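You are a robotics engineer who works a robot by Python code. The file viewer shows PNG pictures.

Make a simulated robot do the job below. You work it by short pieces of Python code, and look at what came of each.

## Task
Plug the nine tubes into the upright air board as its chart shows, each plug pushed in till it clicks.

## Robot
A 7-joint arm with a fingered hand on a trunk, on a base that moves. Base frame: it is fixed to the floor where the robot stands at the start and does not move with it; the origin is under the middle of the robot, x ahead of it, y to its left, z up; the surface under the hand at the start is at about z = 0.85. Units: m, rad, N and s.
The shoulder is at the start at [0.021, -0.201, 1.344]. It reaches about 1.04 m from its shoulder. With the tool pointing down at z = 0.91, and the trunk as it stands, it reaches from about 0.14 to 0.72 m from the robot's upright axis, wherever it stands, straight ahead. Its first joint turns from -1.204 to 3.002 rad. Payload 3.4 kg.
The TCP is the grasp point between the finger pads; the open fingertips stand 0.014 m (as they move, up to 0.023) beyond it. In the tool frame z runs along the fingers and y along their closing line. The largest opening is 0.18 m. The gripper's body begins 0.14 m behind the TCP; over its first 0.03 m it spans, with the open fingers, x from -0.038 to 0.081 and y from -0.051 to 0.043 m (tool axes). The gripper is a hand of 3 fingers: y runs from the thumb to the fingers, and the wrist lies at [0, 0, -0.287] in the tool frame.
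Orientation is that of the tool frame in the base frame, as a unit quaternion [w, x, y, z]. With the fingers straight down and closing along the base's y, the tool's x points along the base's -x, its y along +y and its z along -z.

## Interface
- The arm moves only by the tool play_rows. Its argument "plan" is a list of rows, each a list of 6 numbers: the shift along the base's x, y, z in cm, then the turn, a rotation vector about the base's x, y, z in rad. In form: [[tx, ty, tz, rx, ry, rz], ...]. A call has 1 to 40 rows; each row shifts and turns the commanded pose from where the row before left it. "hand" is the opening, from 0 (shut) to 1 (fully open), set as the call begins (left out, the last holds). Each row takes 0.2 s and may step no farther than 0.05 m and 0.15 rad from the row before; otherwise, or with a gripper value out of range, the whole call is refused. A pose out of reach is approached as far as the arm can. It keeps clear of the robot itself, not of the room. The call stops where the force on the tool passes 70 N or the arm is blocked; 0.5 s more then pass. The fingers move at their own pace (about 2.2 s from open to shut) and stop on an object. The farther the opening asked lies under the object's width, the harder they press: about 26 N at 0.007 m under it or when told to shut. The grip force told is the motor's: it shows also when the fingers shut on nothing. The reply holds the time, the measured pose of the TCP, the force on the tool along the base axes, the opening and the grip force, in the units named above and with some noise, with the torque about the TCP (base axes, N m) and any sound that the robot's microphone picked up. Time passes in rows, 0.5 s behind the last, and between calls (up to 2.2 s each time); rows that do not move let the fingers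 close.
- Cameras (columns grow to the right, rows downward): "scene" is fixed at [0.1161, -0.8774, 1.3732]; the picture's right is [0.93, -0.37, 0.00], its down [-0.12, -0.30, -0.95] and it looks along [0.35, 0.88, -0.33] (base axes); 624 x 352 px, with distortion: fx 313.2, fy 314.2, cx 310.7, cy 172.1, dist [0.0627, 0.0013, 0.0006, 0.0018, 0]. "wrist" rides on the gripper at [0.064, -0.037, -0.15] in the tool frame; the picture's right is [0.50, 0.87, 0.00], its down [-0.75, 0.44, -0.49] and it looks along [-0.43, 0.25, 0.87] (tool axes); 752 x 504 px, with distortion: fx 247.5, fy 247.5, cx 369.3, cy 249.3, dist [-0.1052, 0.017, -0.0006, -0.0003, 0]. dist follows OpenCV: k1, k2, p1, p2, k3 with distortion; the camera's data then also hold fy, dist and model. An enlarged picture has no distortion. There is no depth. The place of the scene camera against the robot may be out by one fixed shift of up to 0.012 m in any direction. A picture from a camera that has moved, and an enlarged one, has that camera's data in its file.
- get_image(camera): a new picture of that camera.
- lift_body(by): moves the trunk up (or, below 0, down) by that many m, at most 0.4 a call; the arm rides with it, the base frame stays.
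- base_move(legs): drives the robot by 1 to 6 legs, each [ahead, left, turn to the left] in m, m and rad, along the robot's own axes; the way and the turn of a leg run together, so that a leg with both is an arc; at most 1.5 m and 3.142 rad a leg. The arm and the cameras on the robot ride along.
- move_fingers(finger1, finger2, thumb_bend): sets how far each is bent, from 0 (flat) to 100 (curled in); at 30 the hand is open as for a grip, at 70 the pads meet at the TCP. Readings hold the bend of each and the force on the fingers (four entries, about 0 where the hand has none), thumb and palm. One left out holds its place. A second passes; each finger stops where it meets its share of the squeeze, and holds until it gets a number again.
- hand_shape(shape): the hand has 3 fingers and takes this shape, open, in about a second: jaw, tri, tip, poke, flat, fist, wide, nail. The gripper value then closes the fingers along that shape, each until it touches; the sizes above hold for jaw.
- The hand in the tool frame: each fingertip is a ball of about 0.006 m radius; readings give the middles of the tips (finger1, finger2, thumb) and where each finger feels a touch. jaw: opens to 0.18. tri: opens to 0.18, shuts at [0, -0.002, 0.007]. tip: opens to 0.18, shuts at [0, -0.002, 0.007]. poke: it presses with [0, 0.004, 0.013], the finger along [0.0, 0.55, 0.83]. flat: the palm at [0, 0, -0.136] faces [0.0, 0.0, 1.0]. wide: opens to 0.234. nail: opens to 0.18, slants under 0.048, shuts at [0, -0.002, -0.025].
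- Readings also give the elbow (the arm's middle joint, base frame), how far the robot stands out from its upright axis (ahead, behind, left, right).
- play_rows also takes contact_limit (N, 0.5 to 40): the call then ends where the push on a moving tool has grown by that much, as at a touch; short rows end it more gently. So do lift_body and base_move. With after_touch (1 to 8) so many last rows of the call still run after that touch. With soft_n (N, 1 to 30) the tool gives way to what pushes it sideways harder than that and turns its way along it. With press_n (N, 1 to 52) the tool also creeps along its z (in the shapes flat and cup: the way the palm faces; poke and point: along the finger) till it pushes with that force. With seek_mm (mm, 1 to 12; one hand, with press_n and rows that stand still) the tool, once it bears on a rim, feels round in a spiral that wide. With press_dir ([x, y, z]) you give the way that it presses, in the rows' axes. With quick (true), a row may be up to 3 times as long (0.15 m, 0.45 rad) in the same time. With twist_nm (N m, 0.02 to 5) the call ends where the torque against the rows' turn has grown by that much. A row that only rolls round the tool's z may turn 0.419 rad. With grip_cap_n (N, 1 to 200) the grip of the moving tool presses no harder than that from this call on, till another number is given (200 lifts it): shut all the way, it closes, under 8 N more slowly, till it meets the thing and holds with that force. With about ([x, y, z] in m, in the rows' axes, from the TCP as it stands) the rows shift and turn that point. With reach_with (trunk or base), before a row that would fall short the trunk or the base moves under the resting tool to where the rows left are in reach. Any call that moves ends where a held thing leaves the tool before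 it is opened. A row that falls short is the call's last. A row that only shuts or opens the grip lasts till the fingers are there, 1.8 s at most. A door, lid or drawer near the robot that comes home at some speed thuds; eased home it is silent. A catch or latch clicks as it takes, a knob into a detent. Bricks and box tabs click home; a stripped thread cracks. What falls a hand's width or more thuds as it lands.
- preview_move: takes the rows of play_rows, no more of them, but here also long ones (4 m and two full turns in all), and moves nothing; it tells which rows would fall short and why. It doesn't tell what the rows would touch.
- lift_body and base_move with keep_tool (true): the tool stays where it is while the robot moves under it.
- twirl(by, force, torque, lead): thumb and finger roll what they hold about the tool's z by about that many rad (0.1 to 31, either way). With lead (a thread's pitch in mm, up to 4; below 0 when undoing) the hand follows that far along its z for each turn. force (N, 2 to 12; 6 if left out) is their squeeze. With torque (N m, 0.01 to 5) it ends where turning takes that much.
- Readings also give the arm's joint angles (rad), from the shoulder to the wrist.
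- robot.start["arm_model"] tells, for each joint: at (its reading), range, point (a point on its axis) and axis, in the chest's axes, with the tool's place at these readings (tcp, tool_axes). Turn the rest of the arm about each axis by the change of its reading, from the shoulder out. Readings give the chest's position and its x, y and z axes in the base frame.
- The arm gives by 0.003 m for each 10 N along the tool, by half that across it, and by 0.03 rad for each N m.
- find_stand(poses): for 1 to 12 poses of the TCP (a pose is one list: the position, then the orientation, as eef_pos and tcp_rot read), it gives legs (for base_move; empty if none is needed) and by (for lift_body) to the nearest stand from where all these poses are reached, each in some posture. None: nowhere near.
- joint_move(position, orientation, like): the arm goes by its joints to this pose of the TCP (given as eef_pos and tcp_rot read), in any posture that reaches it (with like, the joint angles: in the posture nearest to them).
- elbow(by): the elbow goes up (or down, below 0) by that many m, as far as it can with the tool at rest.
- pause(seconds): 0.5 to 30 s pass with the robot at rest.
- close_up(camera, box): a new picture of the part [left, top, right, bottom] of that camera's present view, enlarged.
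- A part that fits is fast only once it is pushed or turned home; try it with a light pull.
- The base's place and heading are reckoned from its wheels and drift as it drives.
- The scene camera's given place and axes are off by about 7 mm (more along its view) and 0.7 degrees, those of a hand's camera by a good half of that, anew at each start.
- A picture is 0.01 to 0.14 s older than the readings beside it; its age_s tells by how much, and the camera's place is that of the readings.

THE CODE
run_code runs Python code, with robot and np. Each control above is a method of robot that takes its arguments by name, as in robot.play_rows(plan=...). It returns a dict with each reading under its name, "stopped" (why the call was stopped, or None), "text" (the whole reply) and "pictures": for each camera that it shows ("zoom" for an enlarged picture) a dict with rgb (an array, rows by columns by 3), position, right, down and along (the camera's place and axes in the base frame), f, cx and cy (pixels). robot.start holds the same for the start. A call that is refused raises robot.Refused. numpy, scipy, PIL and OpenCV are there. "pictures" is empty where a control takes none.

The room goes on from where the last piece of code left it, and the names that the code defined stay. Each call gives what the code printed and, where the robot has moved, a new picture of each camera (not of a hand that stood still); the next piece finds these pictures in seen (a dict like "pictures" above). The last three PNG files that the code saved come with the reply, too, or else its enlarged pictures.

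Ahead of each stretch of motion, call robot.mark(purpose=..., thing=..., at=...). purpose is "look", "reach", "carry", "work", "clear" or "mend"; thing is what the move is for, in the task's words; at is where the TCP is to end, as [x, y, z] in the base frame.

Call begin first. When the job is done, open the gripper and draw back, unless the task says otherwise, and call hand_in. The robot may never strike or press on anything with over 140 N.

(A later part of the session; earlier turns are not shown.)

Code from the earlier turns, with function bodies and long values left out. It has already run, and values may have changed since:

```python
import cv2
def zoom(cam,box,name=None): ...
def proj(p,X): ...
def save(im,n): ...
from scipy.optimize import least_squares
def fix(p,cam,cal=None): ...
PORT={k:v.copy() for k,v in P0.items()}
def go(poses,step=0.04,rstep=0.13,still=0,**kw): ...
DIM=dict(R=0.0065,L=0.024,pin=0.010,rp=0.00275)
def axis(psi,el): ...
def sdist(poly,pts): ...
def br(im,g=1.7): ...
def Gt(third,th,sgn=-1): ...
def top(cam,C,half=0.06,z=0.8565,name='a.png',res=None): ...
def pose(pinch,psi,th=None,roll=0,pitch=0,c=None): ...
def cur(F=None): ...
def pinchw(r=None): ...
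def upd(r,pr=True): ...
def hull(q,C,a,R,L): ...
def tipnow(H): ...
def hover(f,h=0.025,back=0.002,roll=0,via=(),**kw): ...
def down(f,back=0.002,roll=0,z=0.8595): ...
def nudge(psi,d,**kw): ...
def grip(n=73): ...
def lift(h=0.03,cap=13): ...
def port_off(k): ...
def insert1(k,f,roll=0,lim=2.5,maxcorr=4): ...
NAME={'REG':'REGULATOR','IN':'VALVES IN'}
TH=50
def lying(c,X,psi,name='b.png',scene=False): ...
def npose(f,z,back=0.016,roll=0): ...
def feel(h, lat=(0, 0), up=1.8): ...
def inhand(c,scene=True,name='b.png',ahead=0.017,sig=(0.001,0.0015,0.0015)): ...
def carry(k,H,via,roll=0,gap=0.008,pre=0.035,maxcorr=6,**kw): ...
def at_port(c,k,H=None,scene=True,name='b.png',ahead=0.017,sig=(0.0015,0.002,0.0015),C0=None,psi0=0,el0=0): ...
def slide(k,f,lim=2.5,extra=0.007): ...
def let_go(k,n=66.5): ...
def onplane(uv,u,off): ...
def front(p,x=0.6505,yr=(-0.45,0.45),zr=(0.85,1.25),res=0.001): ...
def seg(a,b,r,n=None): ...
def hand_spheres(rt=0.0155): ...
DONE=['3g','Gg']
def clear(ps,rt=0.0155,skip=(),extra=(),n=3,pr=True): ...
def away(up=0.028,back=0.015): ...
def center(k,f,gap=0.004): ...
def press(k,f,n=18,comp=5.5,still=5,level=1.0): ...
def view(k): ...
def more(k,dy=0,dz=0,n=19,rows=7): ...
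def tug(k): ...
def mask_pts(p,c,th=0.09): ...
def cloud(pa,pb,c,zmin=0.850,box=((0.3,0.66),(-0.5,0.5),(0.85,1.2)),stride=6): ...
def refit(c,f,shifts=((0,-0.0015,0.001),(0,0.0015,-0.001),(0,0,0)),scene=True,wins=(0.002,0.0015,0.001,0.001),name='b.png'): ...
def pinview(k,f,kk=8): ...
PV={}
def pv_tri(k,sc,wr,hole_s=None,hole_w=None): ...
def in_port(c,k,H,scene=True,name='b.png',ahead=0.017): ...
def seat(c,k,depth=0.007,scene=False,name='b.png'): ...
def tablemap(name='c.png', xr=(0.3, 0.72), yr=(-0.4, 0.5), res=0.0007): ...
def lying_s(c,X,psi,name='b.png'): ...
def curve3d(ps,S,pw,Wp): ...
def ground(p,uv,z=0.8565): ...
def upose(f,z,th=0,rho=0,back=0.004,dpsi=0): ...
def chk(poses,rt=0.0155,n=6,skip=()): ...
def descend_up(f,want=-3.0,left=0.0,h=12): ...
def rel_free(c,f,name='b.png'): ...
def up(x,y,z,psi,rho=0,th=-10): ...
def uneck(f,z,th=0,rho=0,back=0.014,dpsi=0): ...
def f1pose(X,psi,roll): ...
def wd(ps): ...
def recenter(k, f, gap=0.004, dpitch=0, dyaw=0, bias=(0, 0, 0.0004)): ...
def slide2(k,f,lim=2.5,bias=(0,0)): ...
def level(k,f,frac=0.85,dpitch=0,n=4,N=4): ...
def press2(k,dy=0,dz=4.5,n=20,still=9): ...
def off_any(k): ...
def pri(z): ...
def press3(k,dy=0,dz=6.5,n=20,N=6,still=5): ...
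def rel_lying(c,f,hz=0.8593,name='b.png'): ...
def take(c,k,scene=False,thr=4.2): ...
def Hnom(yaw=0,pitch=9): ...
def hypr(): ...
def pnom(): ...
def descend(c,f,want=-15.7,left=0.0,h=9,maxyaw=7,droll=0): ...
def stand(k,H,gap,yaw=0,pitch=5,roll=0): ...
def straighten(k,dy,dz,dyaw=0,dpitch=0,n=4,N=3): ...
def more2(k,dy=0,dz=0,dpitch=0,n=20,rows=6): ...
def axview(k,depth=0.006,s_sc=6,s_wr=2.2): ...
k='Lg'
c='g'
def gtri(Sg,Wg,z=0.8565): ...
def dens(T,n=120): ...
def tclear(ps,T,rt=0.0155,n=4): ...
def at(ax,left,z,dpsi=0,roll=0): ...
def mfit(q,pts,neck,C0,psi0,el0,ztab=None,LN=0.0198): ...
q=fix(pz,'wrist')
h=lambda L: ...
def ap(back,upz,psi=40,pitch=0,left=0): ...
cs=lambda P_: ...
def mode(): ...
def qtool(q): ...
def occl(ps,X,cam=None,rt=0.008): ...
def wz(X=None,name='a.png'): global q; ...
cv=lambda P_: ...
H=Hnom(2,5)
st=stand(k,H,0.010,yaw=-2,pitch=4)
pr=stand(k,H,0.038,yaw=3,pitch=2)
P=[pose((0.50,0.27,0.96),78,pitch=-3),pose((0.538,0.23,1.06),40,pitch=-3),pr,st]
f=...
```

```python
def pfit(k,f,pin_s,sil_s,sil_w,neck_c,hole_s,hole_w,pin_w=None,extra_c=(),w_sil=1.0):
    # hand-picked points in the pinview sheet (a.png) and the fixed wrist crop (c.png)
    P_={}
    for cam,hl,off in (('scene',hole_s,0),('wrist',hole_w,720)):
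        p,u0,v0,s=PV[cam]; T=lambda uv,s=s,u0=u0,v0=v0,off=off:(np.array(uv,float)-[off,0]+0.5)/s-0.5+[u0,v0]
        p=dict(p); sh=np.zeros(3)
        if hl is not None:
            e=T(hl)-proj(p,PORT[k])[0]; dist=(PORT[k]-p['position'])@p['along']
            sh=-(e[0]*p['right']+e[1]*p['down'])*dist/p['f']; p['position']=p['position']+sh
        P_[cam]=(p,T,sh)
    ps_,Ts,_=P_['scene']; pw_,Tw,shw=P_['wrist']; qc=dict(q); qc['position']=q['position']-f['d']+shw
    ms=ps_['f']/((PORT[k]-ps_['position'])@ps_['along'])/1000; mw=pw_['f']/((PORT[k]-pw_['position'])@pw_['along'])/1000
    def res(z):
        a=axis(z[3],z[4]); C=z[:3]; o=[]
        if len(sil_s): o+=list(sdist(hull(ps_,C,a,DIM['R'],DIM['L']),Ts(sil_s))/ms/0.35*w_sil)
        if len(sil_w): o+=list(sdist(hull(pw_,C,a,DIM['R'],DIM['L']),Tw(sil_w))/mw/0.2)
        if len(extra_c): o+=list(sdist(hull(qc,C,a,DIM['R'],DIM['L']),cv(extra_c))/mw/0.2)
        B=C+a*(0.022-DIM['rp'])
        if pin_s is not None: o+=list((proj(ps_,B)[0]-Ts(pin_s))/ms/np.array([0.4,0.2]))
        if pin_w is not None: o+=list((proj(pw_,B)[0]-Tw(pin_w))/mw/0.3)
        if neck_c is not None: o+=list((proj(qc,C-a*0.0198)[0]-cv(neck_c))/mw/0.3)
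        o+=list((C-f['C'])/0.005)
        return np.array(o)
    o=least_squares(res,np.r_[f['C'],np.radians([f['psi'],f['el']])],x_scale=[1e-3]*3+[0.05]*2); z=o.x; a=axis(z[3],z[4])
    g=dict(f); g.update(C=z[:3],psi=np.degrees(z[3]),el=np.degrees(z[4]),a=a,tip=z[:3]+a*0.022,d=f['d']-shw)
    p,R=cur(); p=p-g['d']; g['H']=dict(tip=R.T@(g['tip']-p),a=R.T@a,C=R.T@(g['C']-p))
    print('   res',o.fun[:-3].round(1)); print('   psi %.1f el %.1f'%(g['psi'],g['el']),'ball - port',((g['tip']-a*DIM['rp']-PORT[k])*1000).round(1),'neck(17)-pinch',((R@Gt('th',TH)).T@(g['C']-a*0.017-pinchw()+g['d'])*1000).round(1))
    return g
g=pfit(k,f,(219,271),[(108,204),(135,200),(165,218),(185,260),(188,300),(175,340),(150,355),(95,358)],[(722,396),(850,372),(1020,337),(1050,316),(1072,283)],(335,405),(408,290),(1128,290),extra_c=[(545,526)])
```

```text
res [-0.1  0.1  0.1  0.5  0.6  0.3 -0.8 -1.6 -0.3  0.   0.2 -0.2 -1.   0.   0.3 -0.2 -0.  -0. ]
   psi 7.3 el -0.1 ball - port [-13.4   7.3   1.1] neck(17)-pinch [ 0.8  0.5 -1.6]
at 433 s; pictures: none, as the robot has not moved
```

```python
recenter(k,g,gap=0.0035,dpitch=0.5,dyaw=-4,bias=(0,0,0)); H=g['H']; mode()
def look(k,H):
    d=port_off(k); p,R=cur(); p=p-d; a=R@H['a']
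    f=dict(C=p+R@H['C'],a=a,tip=p+R@H['tip'],psi=np.degrees(np.arctan2(a[1],a[0])),el=np.degrees(np.arcsin(a[2])),d=d,H=H)
    print('   predicted psi %.1f el %.1f ball-port'%(f['psi'],f['el']),((f['tip']-a*DIM['rp']-PORT[k])*1000).round(1))
    pinview(k,f); wz(name='c.png'); return f
f=look(k,H)
```

```text
t 433.6 stop None pos [0.5997, 0.1949, 1.1066] F [0.0, 0.0, -1.1] M [-0.02, -0.03, -0.01] bend [69.0, 69.0, 100.0] ff [6.6, 6.3, 0.0, 0.0, 0.0, 0.1] grip 6.1
   extra {'touch': [[0.007, 0.0048, 0.0118], [-0.0044, 0.0082, 0.0117], None]}
   MODE ff [6.6, 6.3] sep 18.0 y 3.5 6.1 fw 5.9 up -2.7 lat 5.7
   view offset mm [0.  0.1 1.2] ['Lb', 'Pg', 'Pb', 'REG']
   predicted psi 3.0 el -0.4 ball-port [-5.7 -0.2 -0.3]
split at 720
at 434 s; pictures: scene, wrist, a.png, c.png
```

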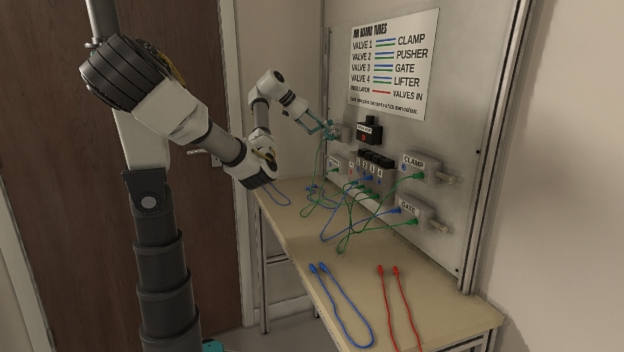

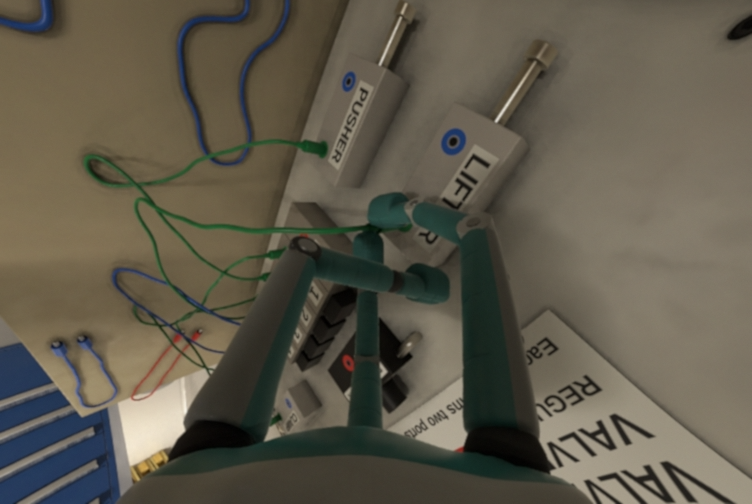

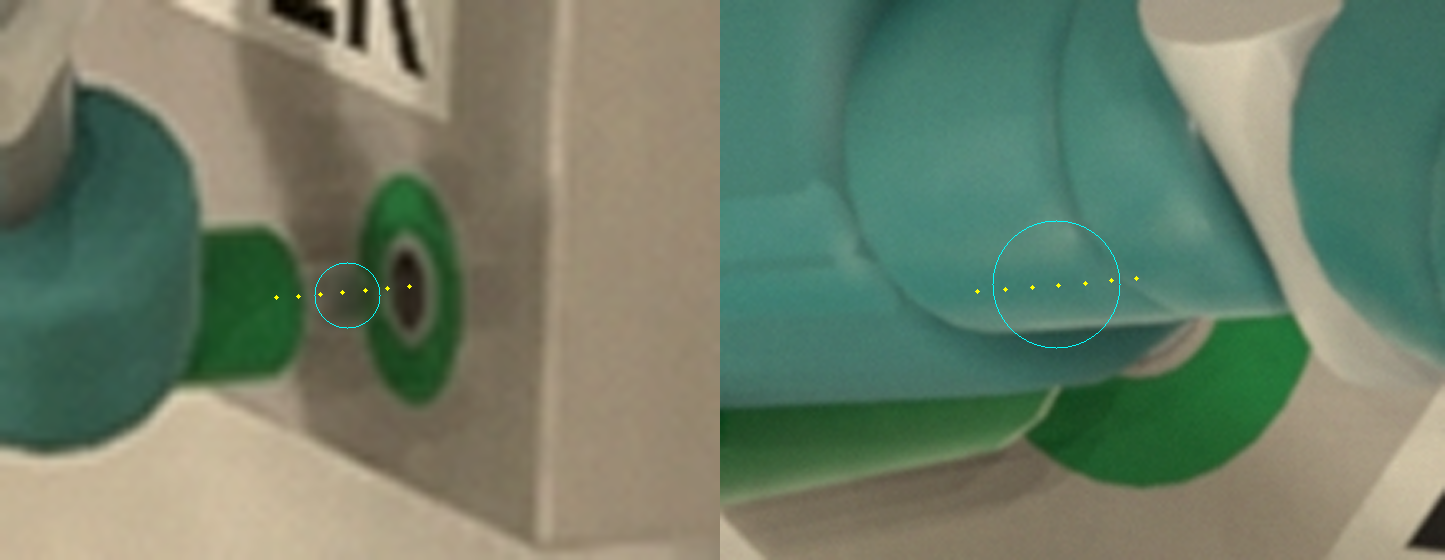

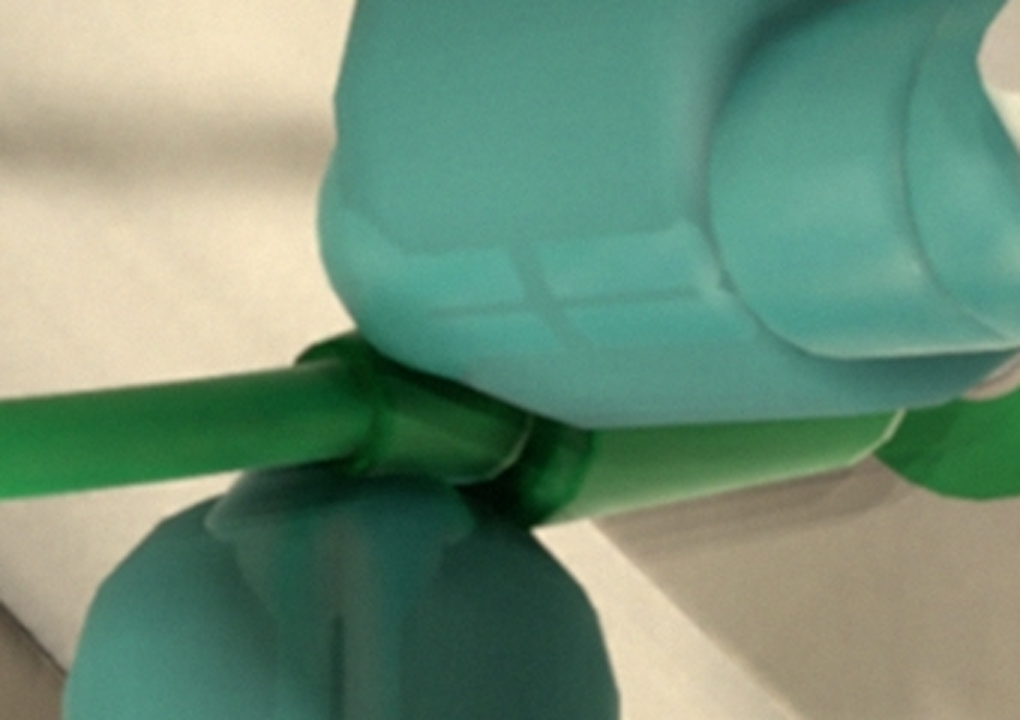

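```python
g=pfit(k,f,(343,294),[(205,229),(255,225),(285,242),(302,280),(303,325),(290,360),(265,377),(195,384)],[(722,503),(860,476),(1003,447),(1036,421),(1058,390)],(335,405),(408,290),(1138,292),extra_c=[(545,526)])
```

```text
res [ 0.2 -0.1  0.9  1.1  0.6 -0.4 -1.4 -1.6  0.   0.3  0.4 -1.2 -2.  -0.  -0.5  0.3 -0.   0.2]
   psi 4.3 el 0.4 ball - port [-5.6  1.  -0.2] neck(17)-pinch [ 0.9  0.4 -1.6]
at 434 s; pictures: none, as the robot has not moved
```

```python
H=g['H']
rows=[[0.08,-0.11,0.02,0,0,0],[0.12,0,0,0,0,0]]+[[0.18,0,0,0,0,0]]*3
upd(robot.play_rows(plan=rows,contact_limit=1.5)); mode()
f=look(k,H)
```

```text
t 435.3 stop stopped in row 5: the force on the tool changed by as much as was asked; the commanded pose now lies on the row's line, as far along as the tool got pos [0.6045, 0.1939, 1.1062] F [0.8, -0.4, -0.1] M [-0.01, 0.0, 0.0] bend [70.0, 69.0, 100.0] ff [5.2, 5.7, 0.0, 0.1, 0.0, 0.0] grip 5.1
   extra {'touch': [[0.0034, 0.0028, 0.0068], [-0.0036, 0.0078, 0.0087], None], 'stopped in row 5': "the force on the tool changed by as much as was asked; the commanded pose now lies on the row's line, as far along as the tool got"}
   MODE ff [5.2, 5.7] sep 15.0 y 2.6 6.8 fw 2.8 up -1.5 lat 3.5
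   view offset mm [0.  0.  0.6] ['Lb', 'Pg', 'Pb', 'REG']
   predicted psi 4.4 el 0.3 ball-port [-0.2 -1.1  0.3]
split at 720
at 435 s; pictures: scene, wrist, a.png, c.png
```

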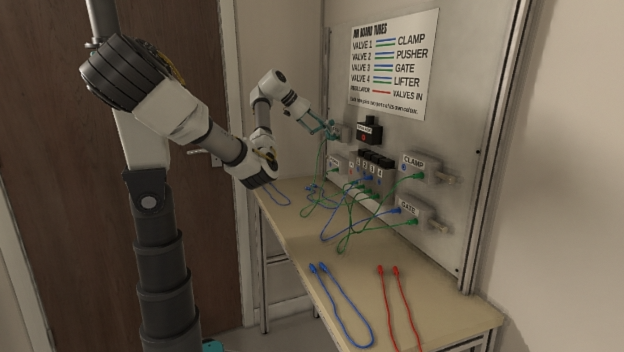

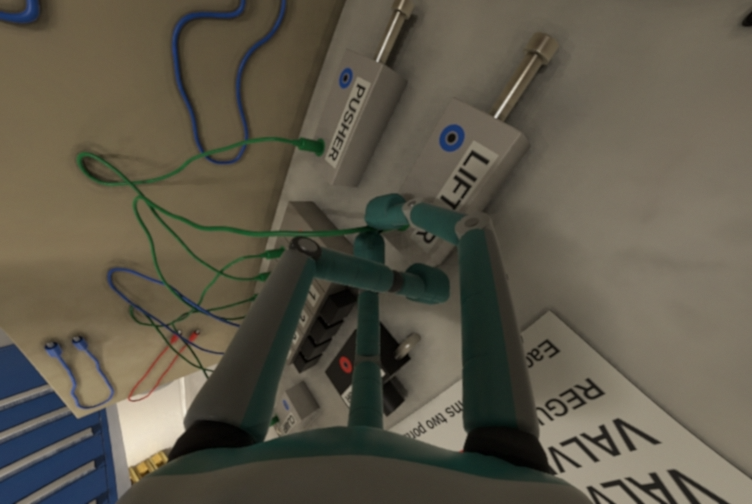

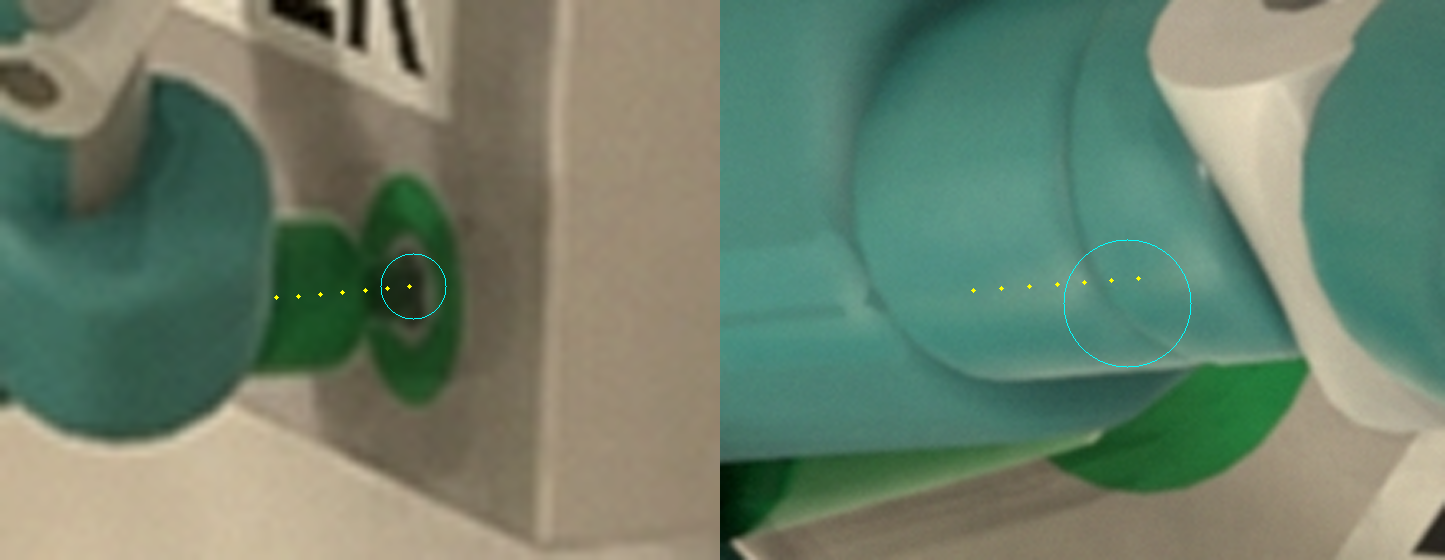

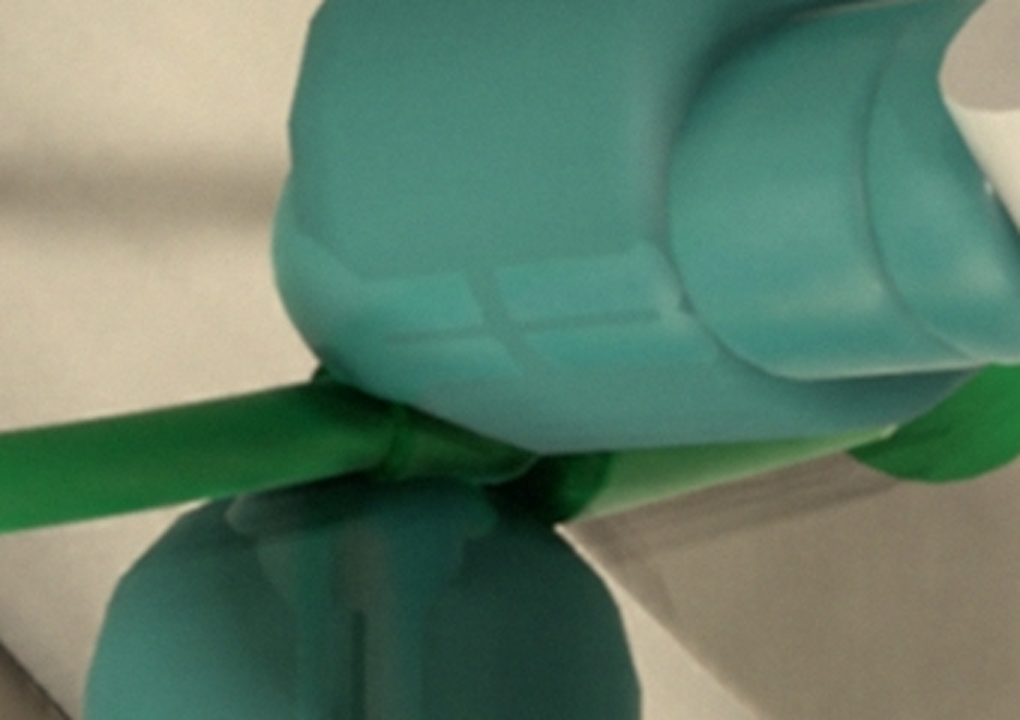

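```python
g=pfit(k,f,(402,289),[(280,220),(325,220),(350,238),(365,270),(364,330),(350,357),(325,372),(260,375)],[(752,527),(900,488),(1090,442)],(355,425),(408,290),(1140,295),extra_c=[(565,522)])
print('tail',((g['C']-g['a']*0.0198-PORT[k])*1000).round(1)); hypr()
```

```text
res [-0.  -0.5  0.3  0.6  0.1 -0.5 -0.6 -1.5 -1.2 -0.7  0.8 -0.2 -0.5 -0.7  0.1 -1.4]
   psi 7.5 el -0.8 ball - port [ 0.   1.6 -0.1] neck(17)-pinch [ 1.9  0.8 -1.3]
tail [-38.7  -3.5   0.4]
hand yaw,pitch,roll [-6.1  4.6 -0.2]
at 435 s; pictures: none, as the robot has not moved
```

```python
H=g['H']
rows=[[0.03,-0.12,0,0,0,0],[0.12,0,0,0,0,0]]+[[0.15,0,0,0,0,0]]*2
upd(robot.play_rows(plan=rows,contact_limit=2.2)); mode()
f=look(k,H)
```

```text
t 436.6 stop stopped in row 4: the force on the tool changed by as much as was asked; the commanded pose now lies on the row's line, as far along as the tool got pos [0.606, 0.1931, 1.1054] F [1.8, 0.2, -0.7] M [0.02, 0.02, -0.03] bend [70.0, 69.0, 100.0] ff [5.1, 5.7, 0.0, 0.0, 0.1, 0.1] grip 5.6
   extra {'touch': [[0.0026, 0.0037, 0.0061], [-0.0024, 0.0056, 0.0073], None], 'stopped in row 4': "the force on the tool changed by as much as was asked; the commanded pose now lies on the row's line, as far along as the tool got"}
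   MODE ff [5.1, 5.7] sep 13.9 y 1.3 6.8 fw 2.1 up -1.0 lat 2.5
   view offset mm [0.  0.7 0.7] ['Lb', 'Pb', 'REG']
   predicted psi 7.5 el -0.9 ball-port [ 1.6 -0.1 -0.3]
split at 720
at 437 s; pictures: scene, wrist, a.png, c.png
```

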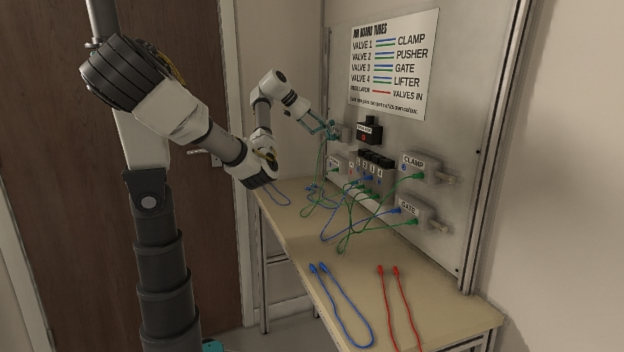

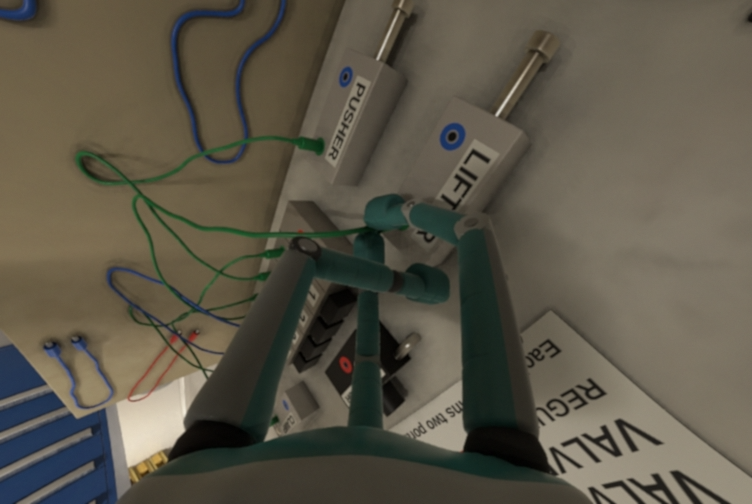

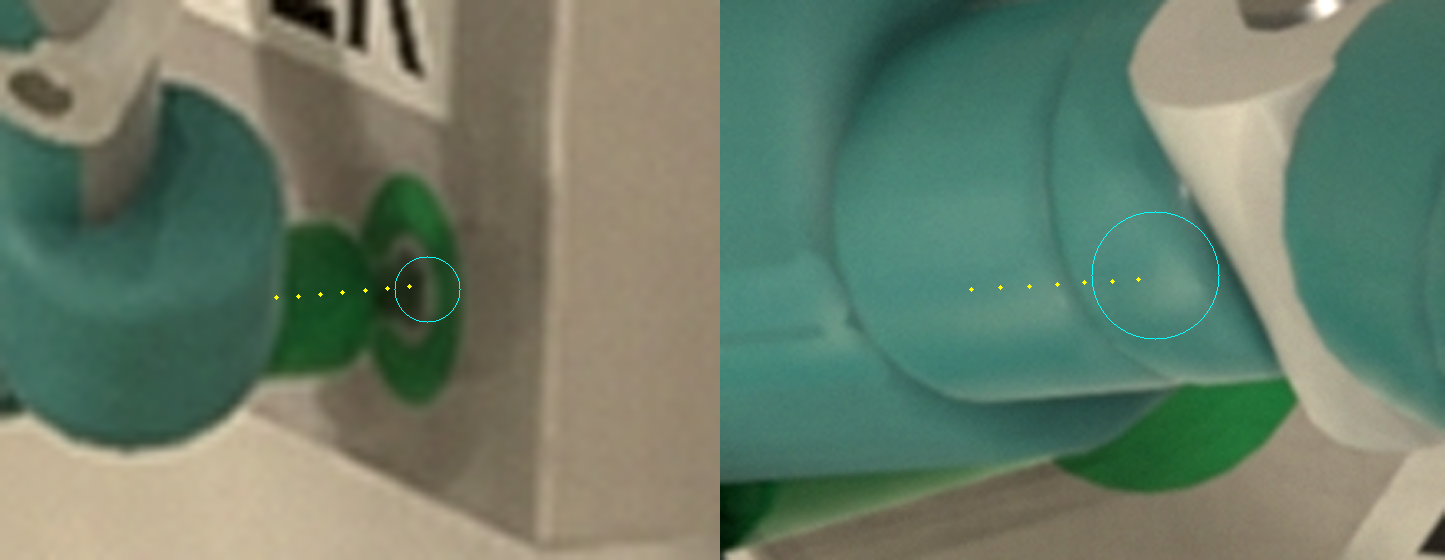

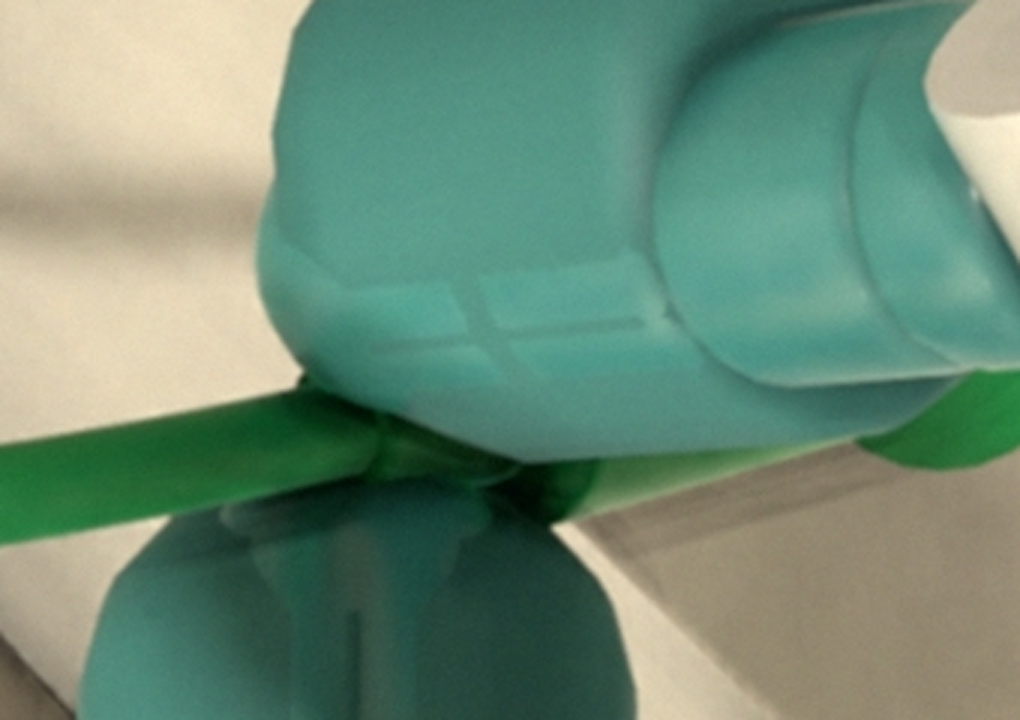

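```python
rows=[[0,0.15,0.02,0,0,0]]*4+[[0]*6]
upd(robot.play_rows(plan=rows,press_n=3,press_dir=[1,0,0])); mode(); print(((pinchw()-PORT[k])*1000).round(1))
axview(k,depth=0.006); wz(name='c.png')
```

```text
t 438.0 stop None pos [0.6068, 0.1977, 1.1085] F [-2.5, -1.5, 0.1] M [0.01, 0.0, -0.1] bend [70.0, 69.0, 100.0] ff [5.2, 7.4, 0.0, 0.1, 0.0, 0.0] grip 5.8
   extra {'touch': [[0.003, 0.0021, 0.0063], [-0.005, 0.0073, 0.0091], None]}
   MODE ff [5.2, 7.4] sep 14.4 y 1.3 5.3 fw 3.1 up -0.8 lat 4.0
[-36.6   0.6   2.8]
   view offset mm [0.  2.3 0.8] ['Lb', 'Pg', 'Pb', 'REG']
at 438 s; pictures: scene, wrist, a.png, b.png, c.png
```

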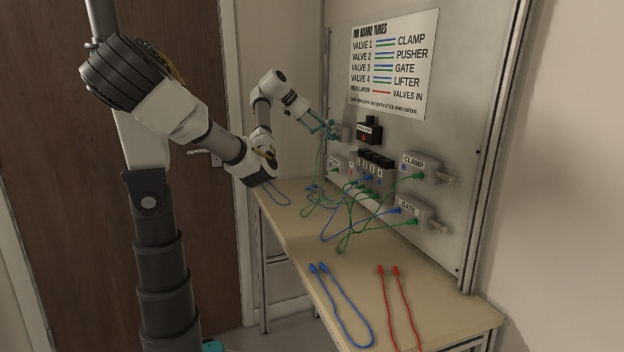

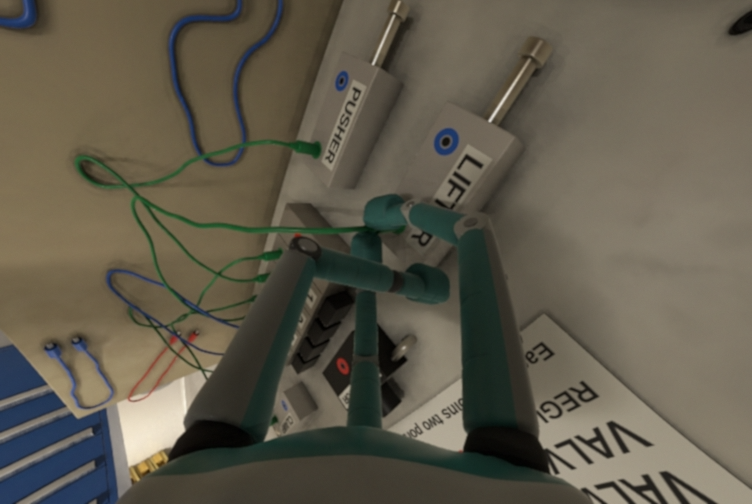

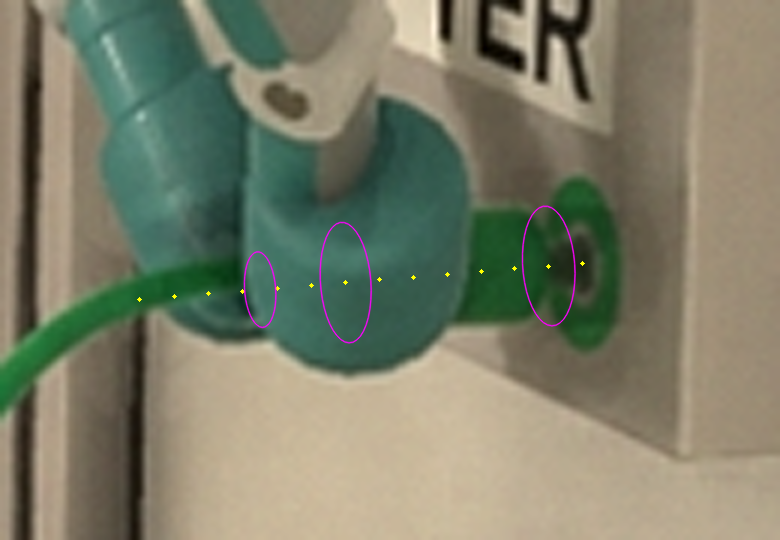

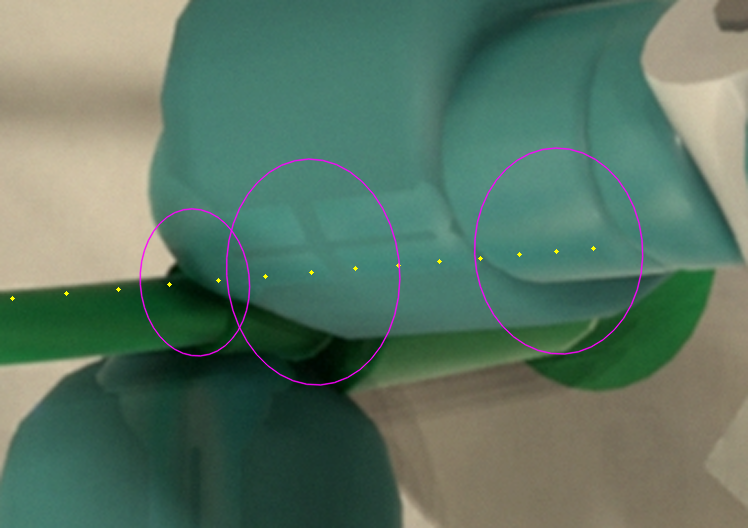

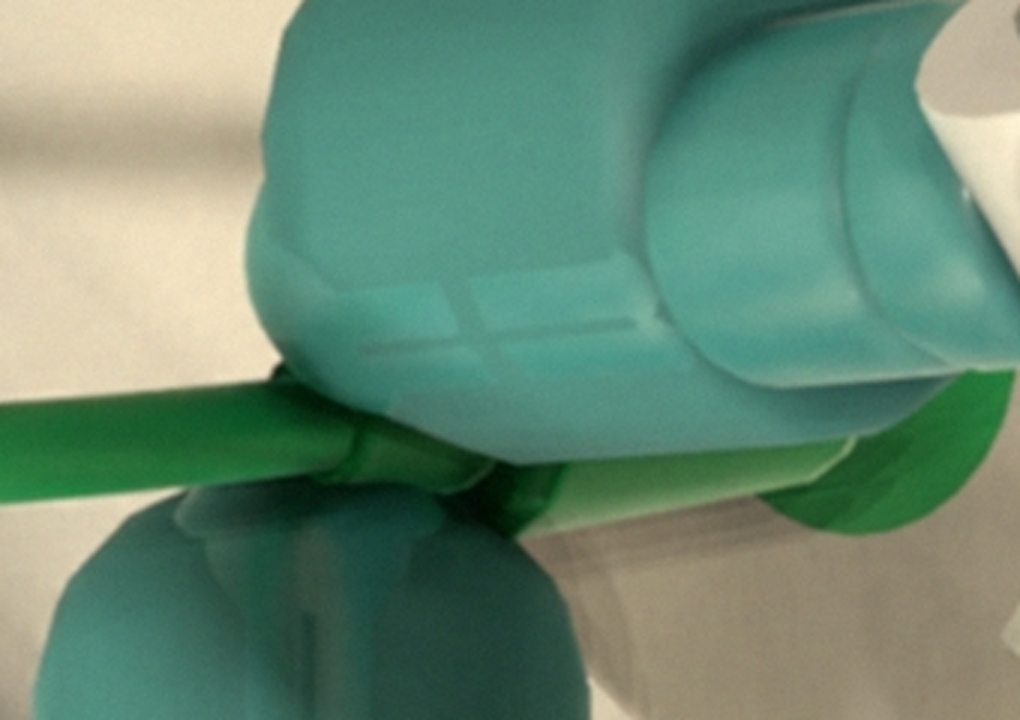

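```python
rows=[[0,0,0.0,0,0,0],[0,0,0.06,0,0,0],[0,0,0.08,0,0,0],[0,0,0.08,0,0,0],[0,0,0.06,0,0,0],[0,0,0.04,0,0,0]]+[[0]*6]*4
r=upd(robot.play_rows(plan=rows,press_n=19,press_dir=[1,0,0])); mode(); print(r.get('heard'),((pinchw()-PORT[k])*1000).round(1))
axview(k,depth=0.010 if r.get('heard') else 0.006)
```

```text
t 440.5 stop None pos [0.6209, 0.1989, 1.1105] F [-10.51, -1.12, -0.19] M [0.0, 0.04, -0.06] bend [72.0, 70.0, 100.0] ff [5.5, 8.6, 0.0, 0.1, 0.0, 0.1] grip 6.9
   extra {'touch': [[0.0025, -0.0032, 0.0074], [-0.0058, 0.0001, 0.0068], None], 'heard': 'snap'}
   MODE ff [5.5, 8.6] sep 14.8 y -5.2 -2.3 fw 4.0 up -0.5 lat 4.2
snap [-29.8   0.5   2.9]
   view offset mm [0.  1.  1.2] ['Lb', 'Pg', 'Pb', 'REG']
at 441 s; pictures: scene, wrist, a.png, b.png
```

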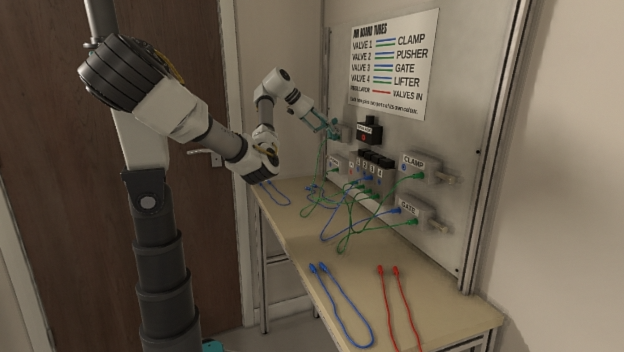

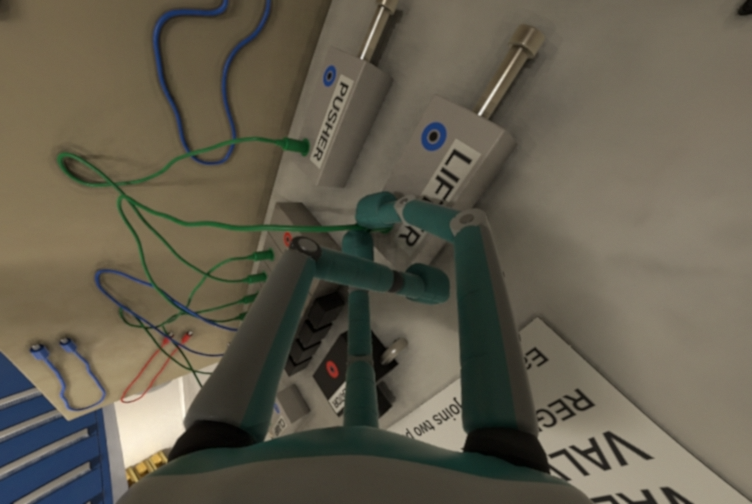

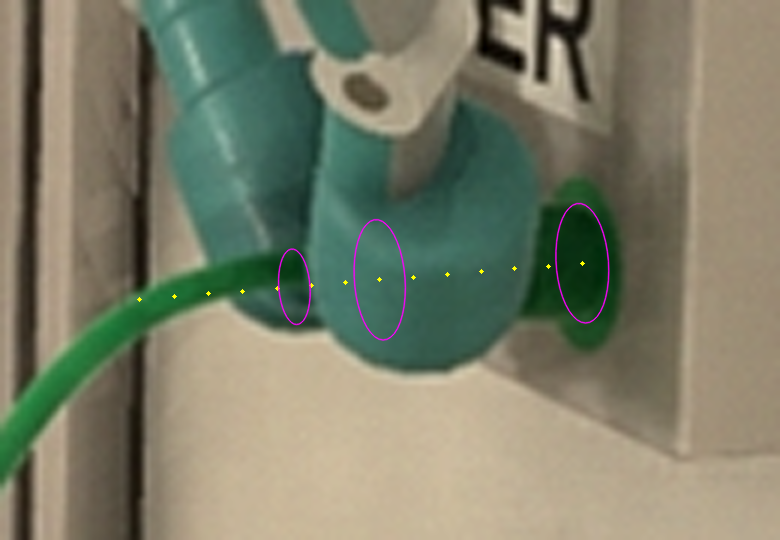

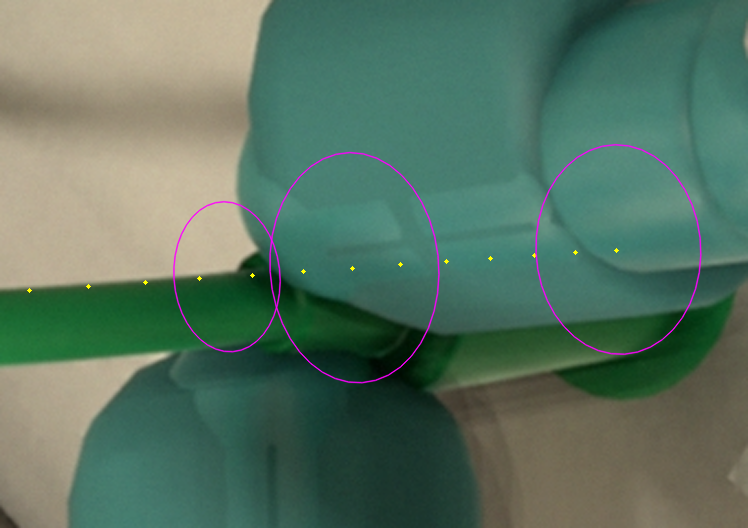

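```python
rows=[[-0.35,0,-0.22,0,0,0]]*3+[[0]*6]*3
upd(robot.play_rows(plan=rows,press_n=2.5,press_dir=[-1,0,0])); print(((pinchw()-PORT[k])*1000).round(1))
let_go(k); DONE.append(k)
view(k); tablemap(); top('wrist',(0.53,0.27),half=0.16,name='b.png');
```

```text
t 441.9 stop None pos [0.6088, 0.1986, 1.1042] F [2.64, -0.07, 0.41] M [-0.01, -0.01, -0.03] bend [70.0, 69.0, 100.0] ff [2.0, 2.1, 0.0, 0.2, 0.1, 0.0] grip 2.4
   extra {'touch': [[0.0027, 0.0042, 0.0079], [-0.0029, 0.006, 0.0072], None]}
[-34.2   0.    0.9]
t 443.2 stop None pos [0.6081, 0.1981, 1.1039] F [0.59, -0.1, -0.09] M [-0.03, 0.0, -0.01] bend [66.0, 66.0, 100.0] ff [0.0, 0.0, 0.0, 0.0, 0.0, 0.1] grip 0.0
Traceback (most recent call last):
  File "code263", line 4, in <module>
    view(k); tablemap(); top('wrist',(0.53,0.27),half=0.16,name='b.png');
                         ~~~^^^^^^^^^^^^^^^^^^^^^^^^^^^^^^^^^^^^^^^^^^^^
  File "code31", line 3, in top
    p=fix(zat(cam,[C[0],C[1],z],half*1.1),cam); p['rgb']=br(p['rgb'],1.5)
  File "code14", line 7, in fix
    R=Rc(p); q=dict(p); Rn=Rot.from_rotvec(c[:3]).as_matrix()@R
  File "code3", line 4, in Rc
    R=np.array([p['right'],p['down'],p['along']],float)
                ~^^^^^^^^^
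TypeError: 'NoneType' object is not subscriptable
at 443 s; pictures: scene, wrist, a.png, b.png, c.png
```

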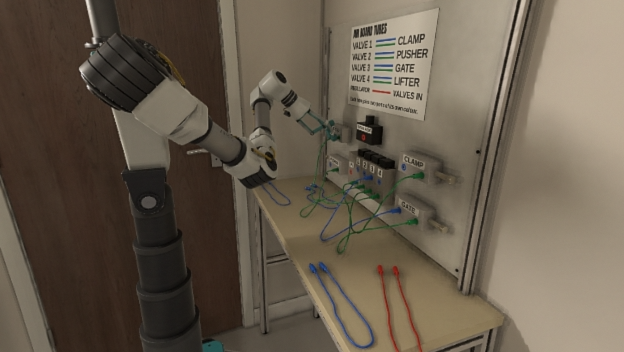

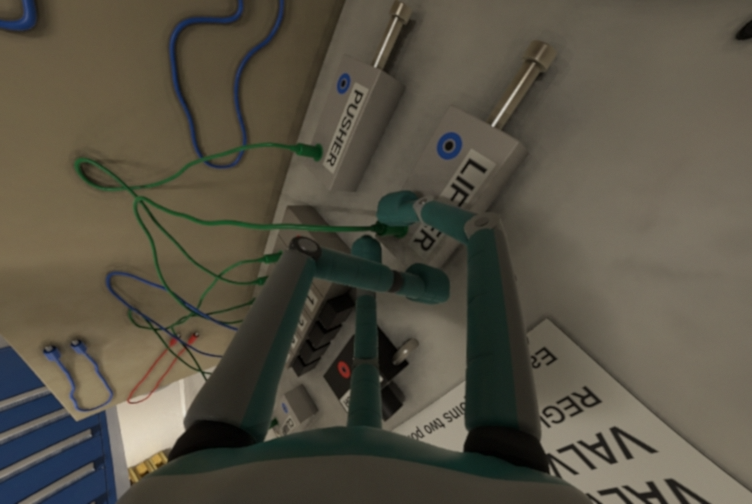

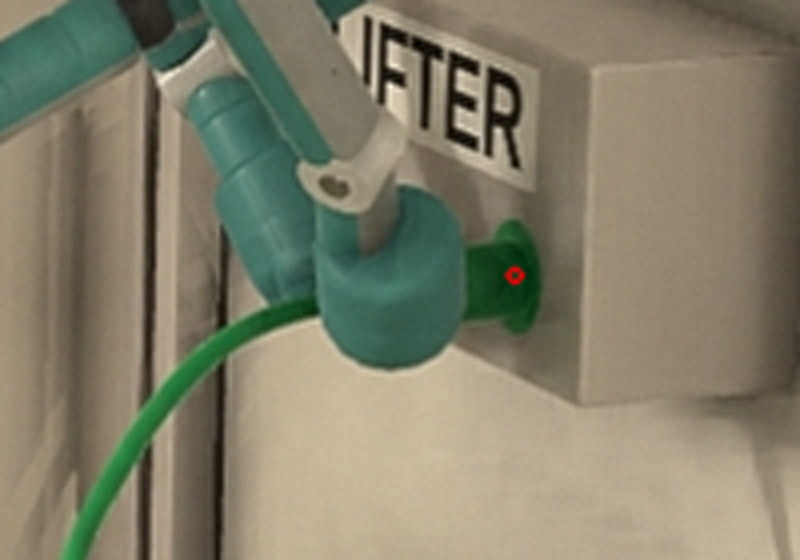

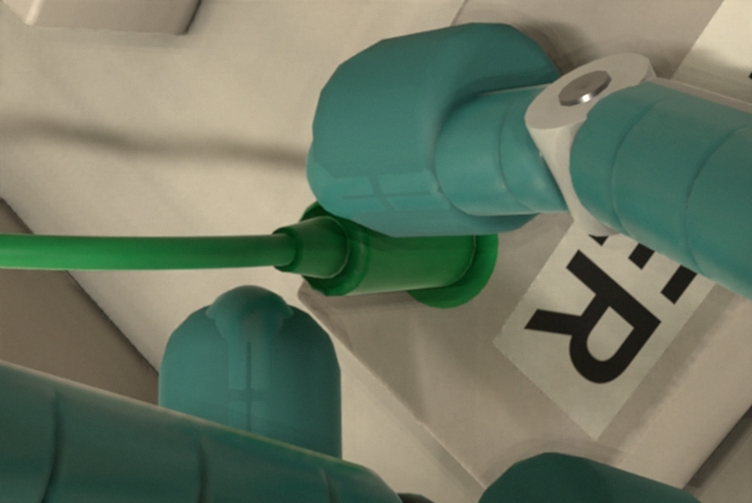

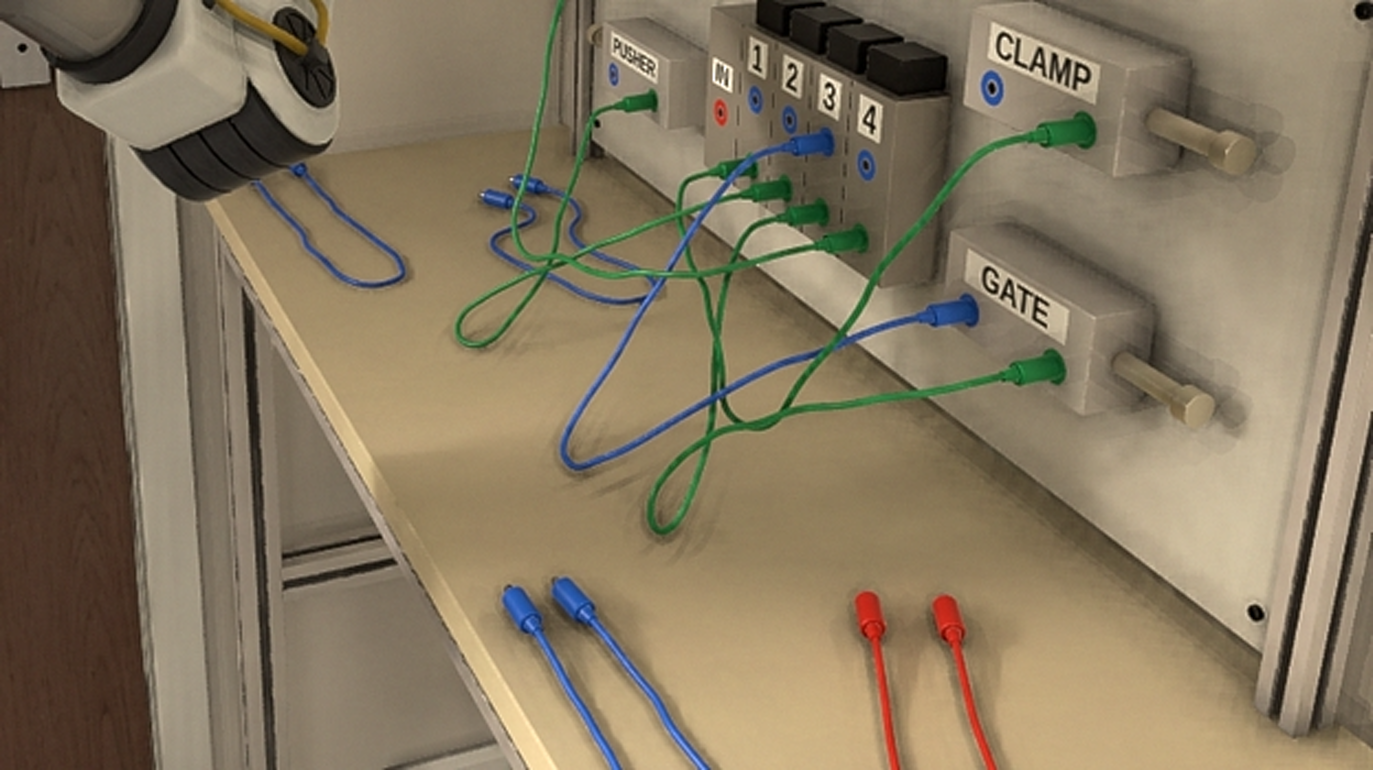

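```python
za=zoom('scene',[280,128,400,222]); zs=fix(za,'scene'); save(cv2.resize(br(za['rgb']),None,fx=2,fy=2,interpolation=cv2.INTER_CUBIC),'a.png')
zw=zoom('wrist',[60,110,390,331]); save(br(zw['rgb']),'c.png'); zw=fix(zw,'wrist')
fa=lying_s('b',(0.571,0.322),123,name=None); fb=lying_s('b',(0.608,0.346),123,name=None)
```

```text
C [0.5697 0.3216 0.8565] psi 119.5 el -0.0 R 6.39 L 24.00 n [112] inl 53 sd [0.05 0.11 0.02] [0.5 0.1]
C [0.6062 0.3453 0.8565] psi 117.4 el -0.0 R 6.39 L 24.00 n [90] inl 45 sd [0.06 0.12 0.02] [0.5 0.1]
at 443 s; pictures: a.png, c.png
```

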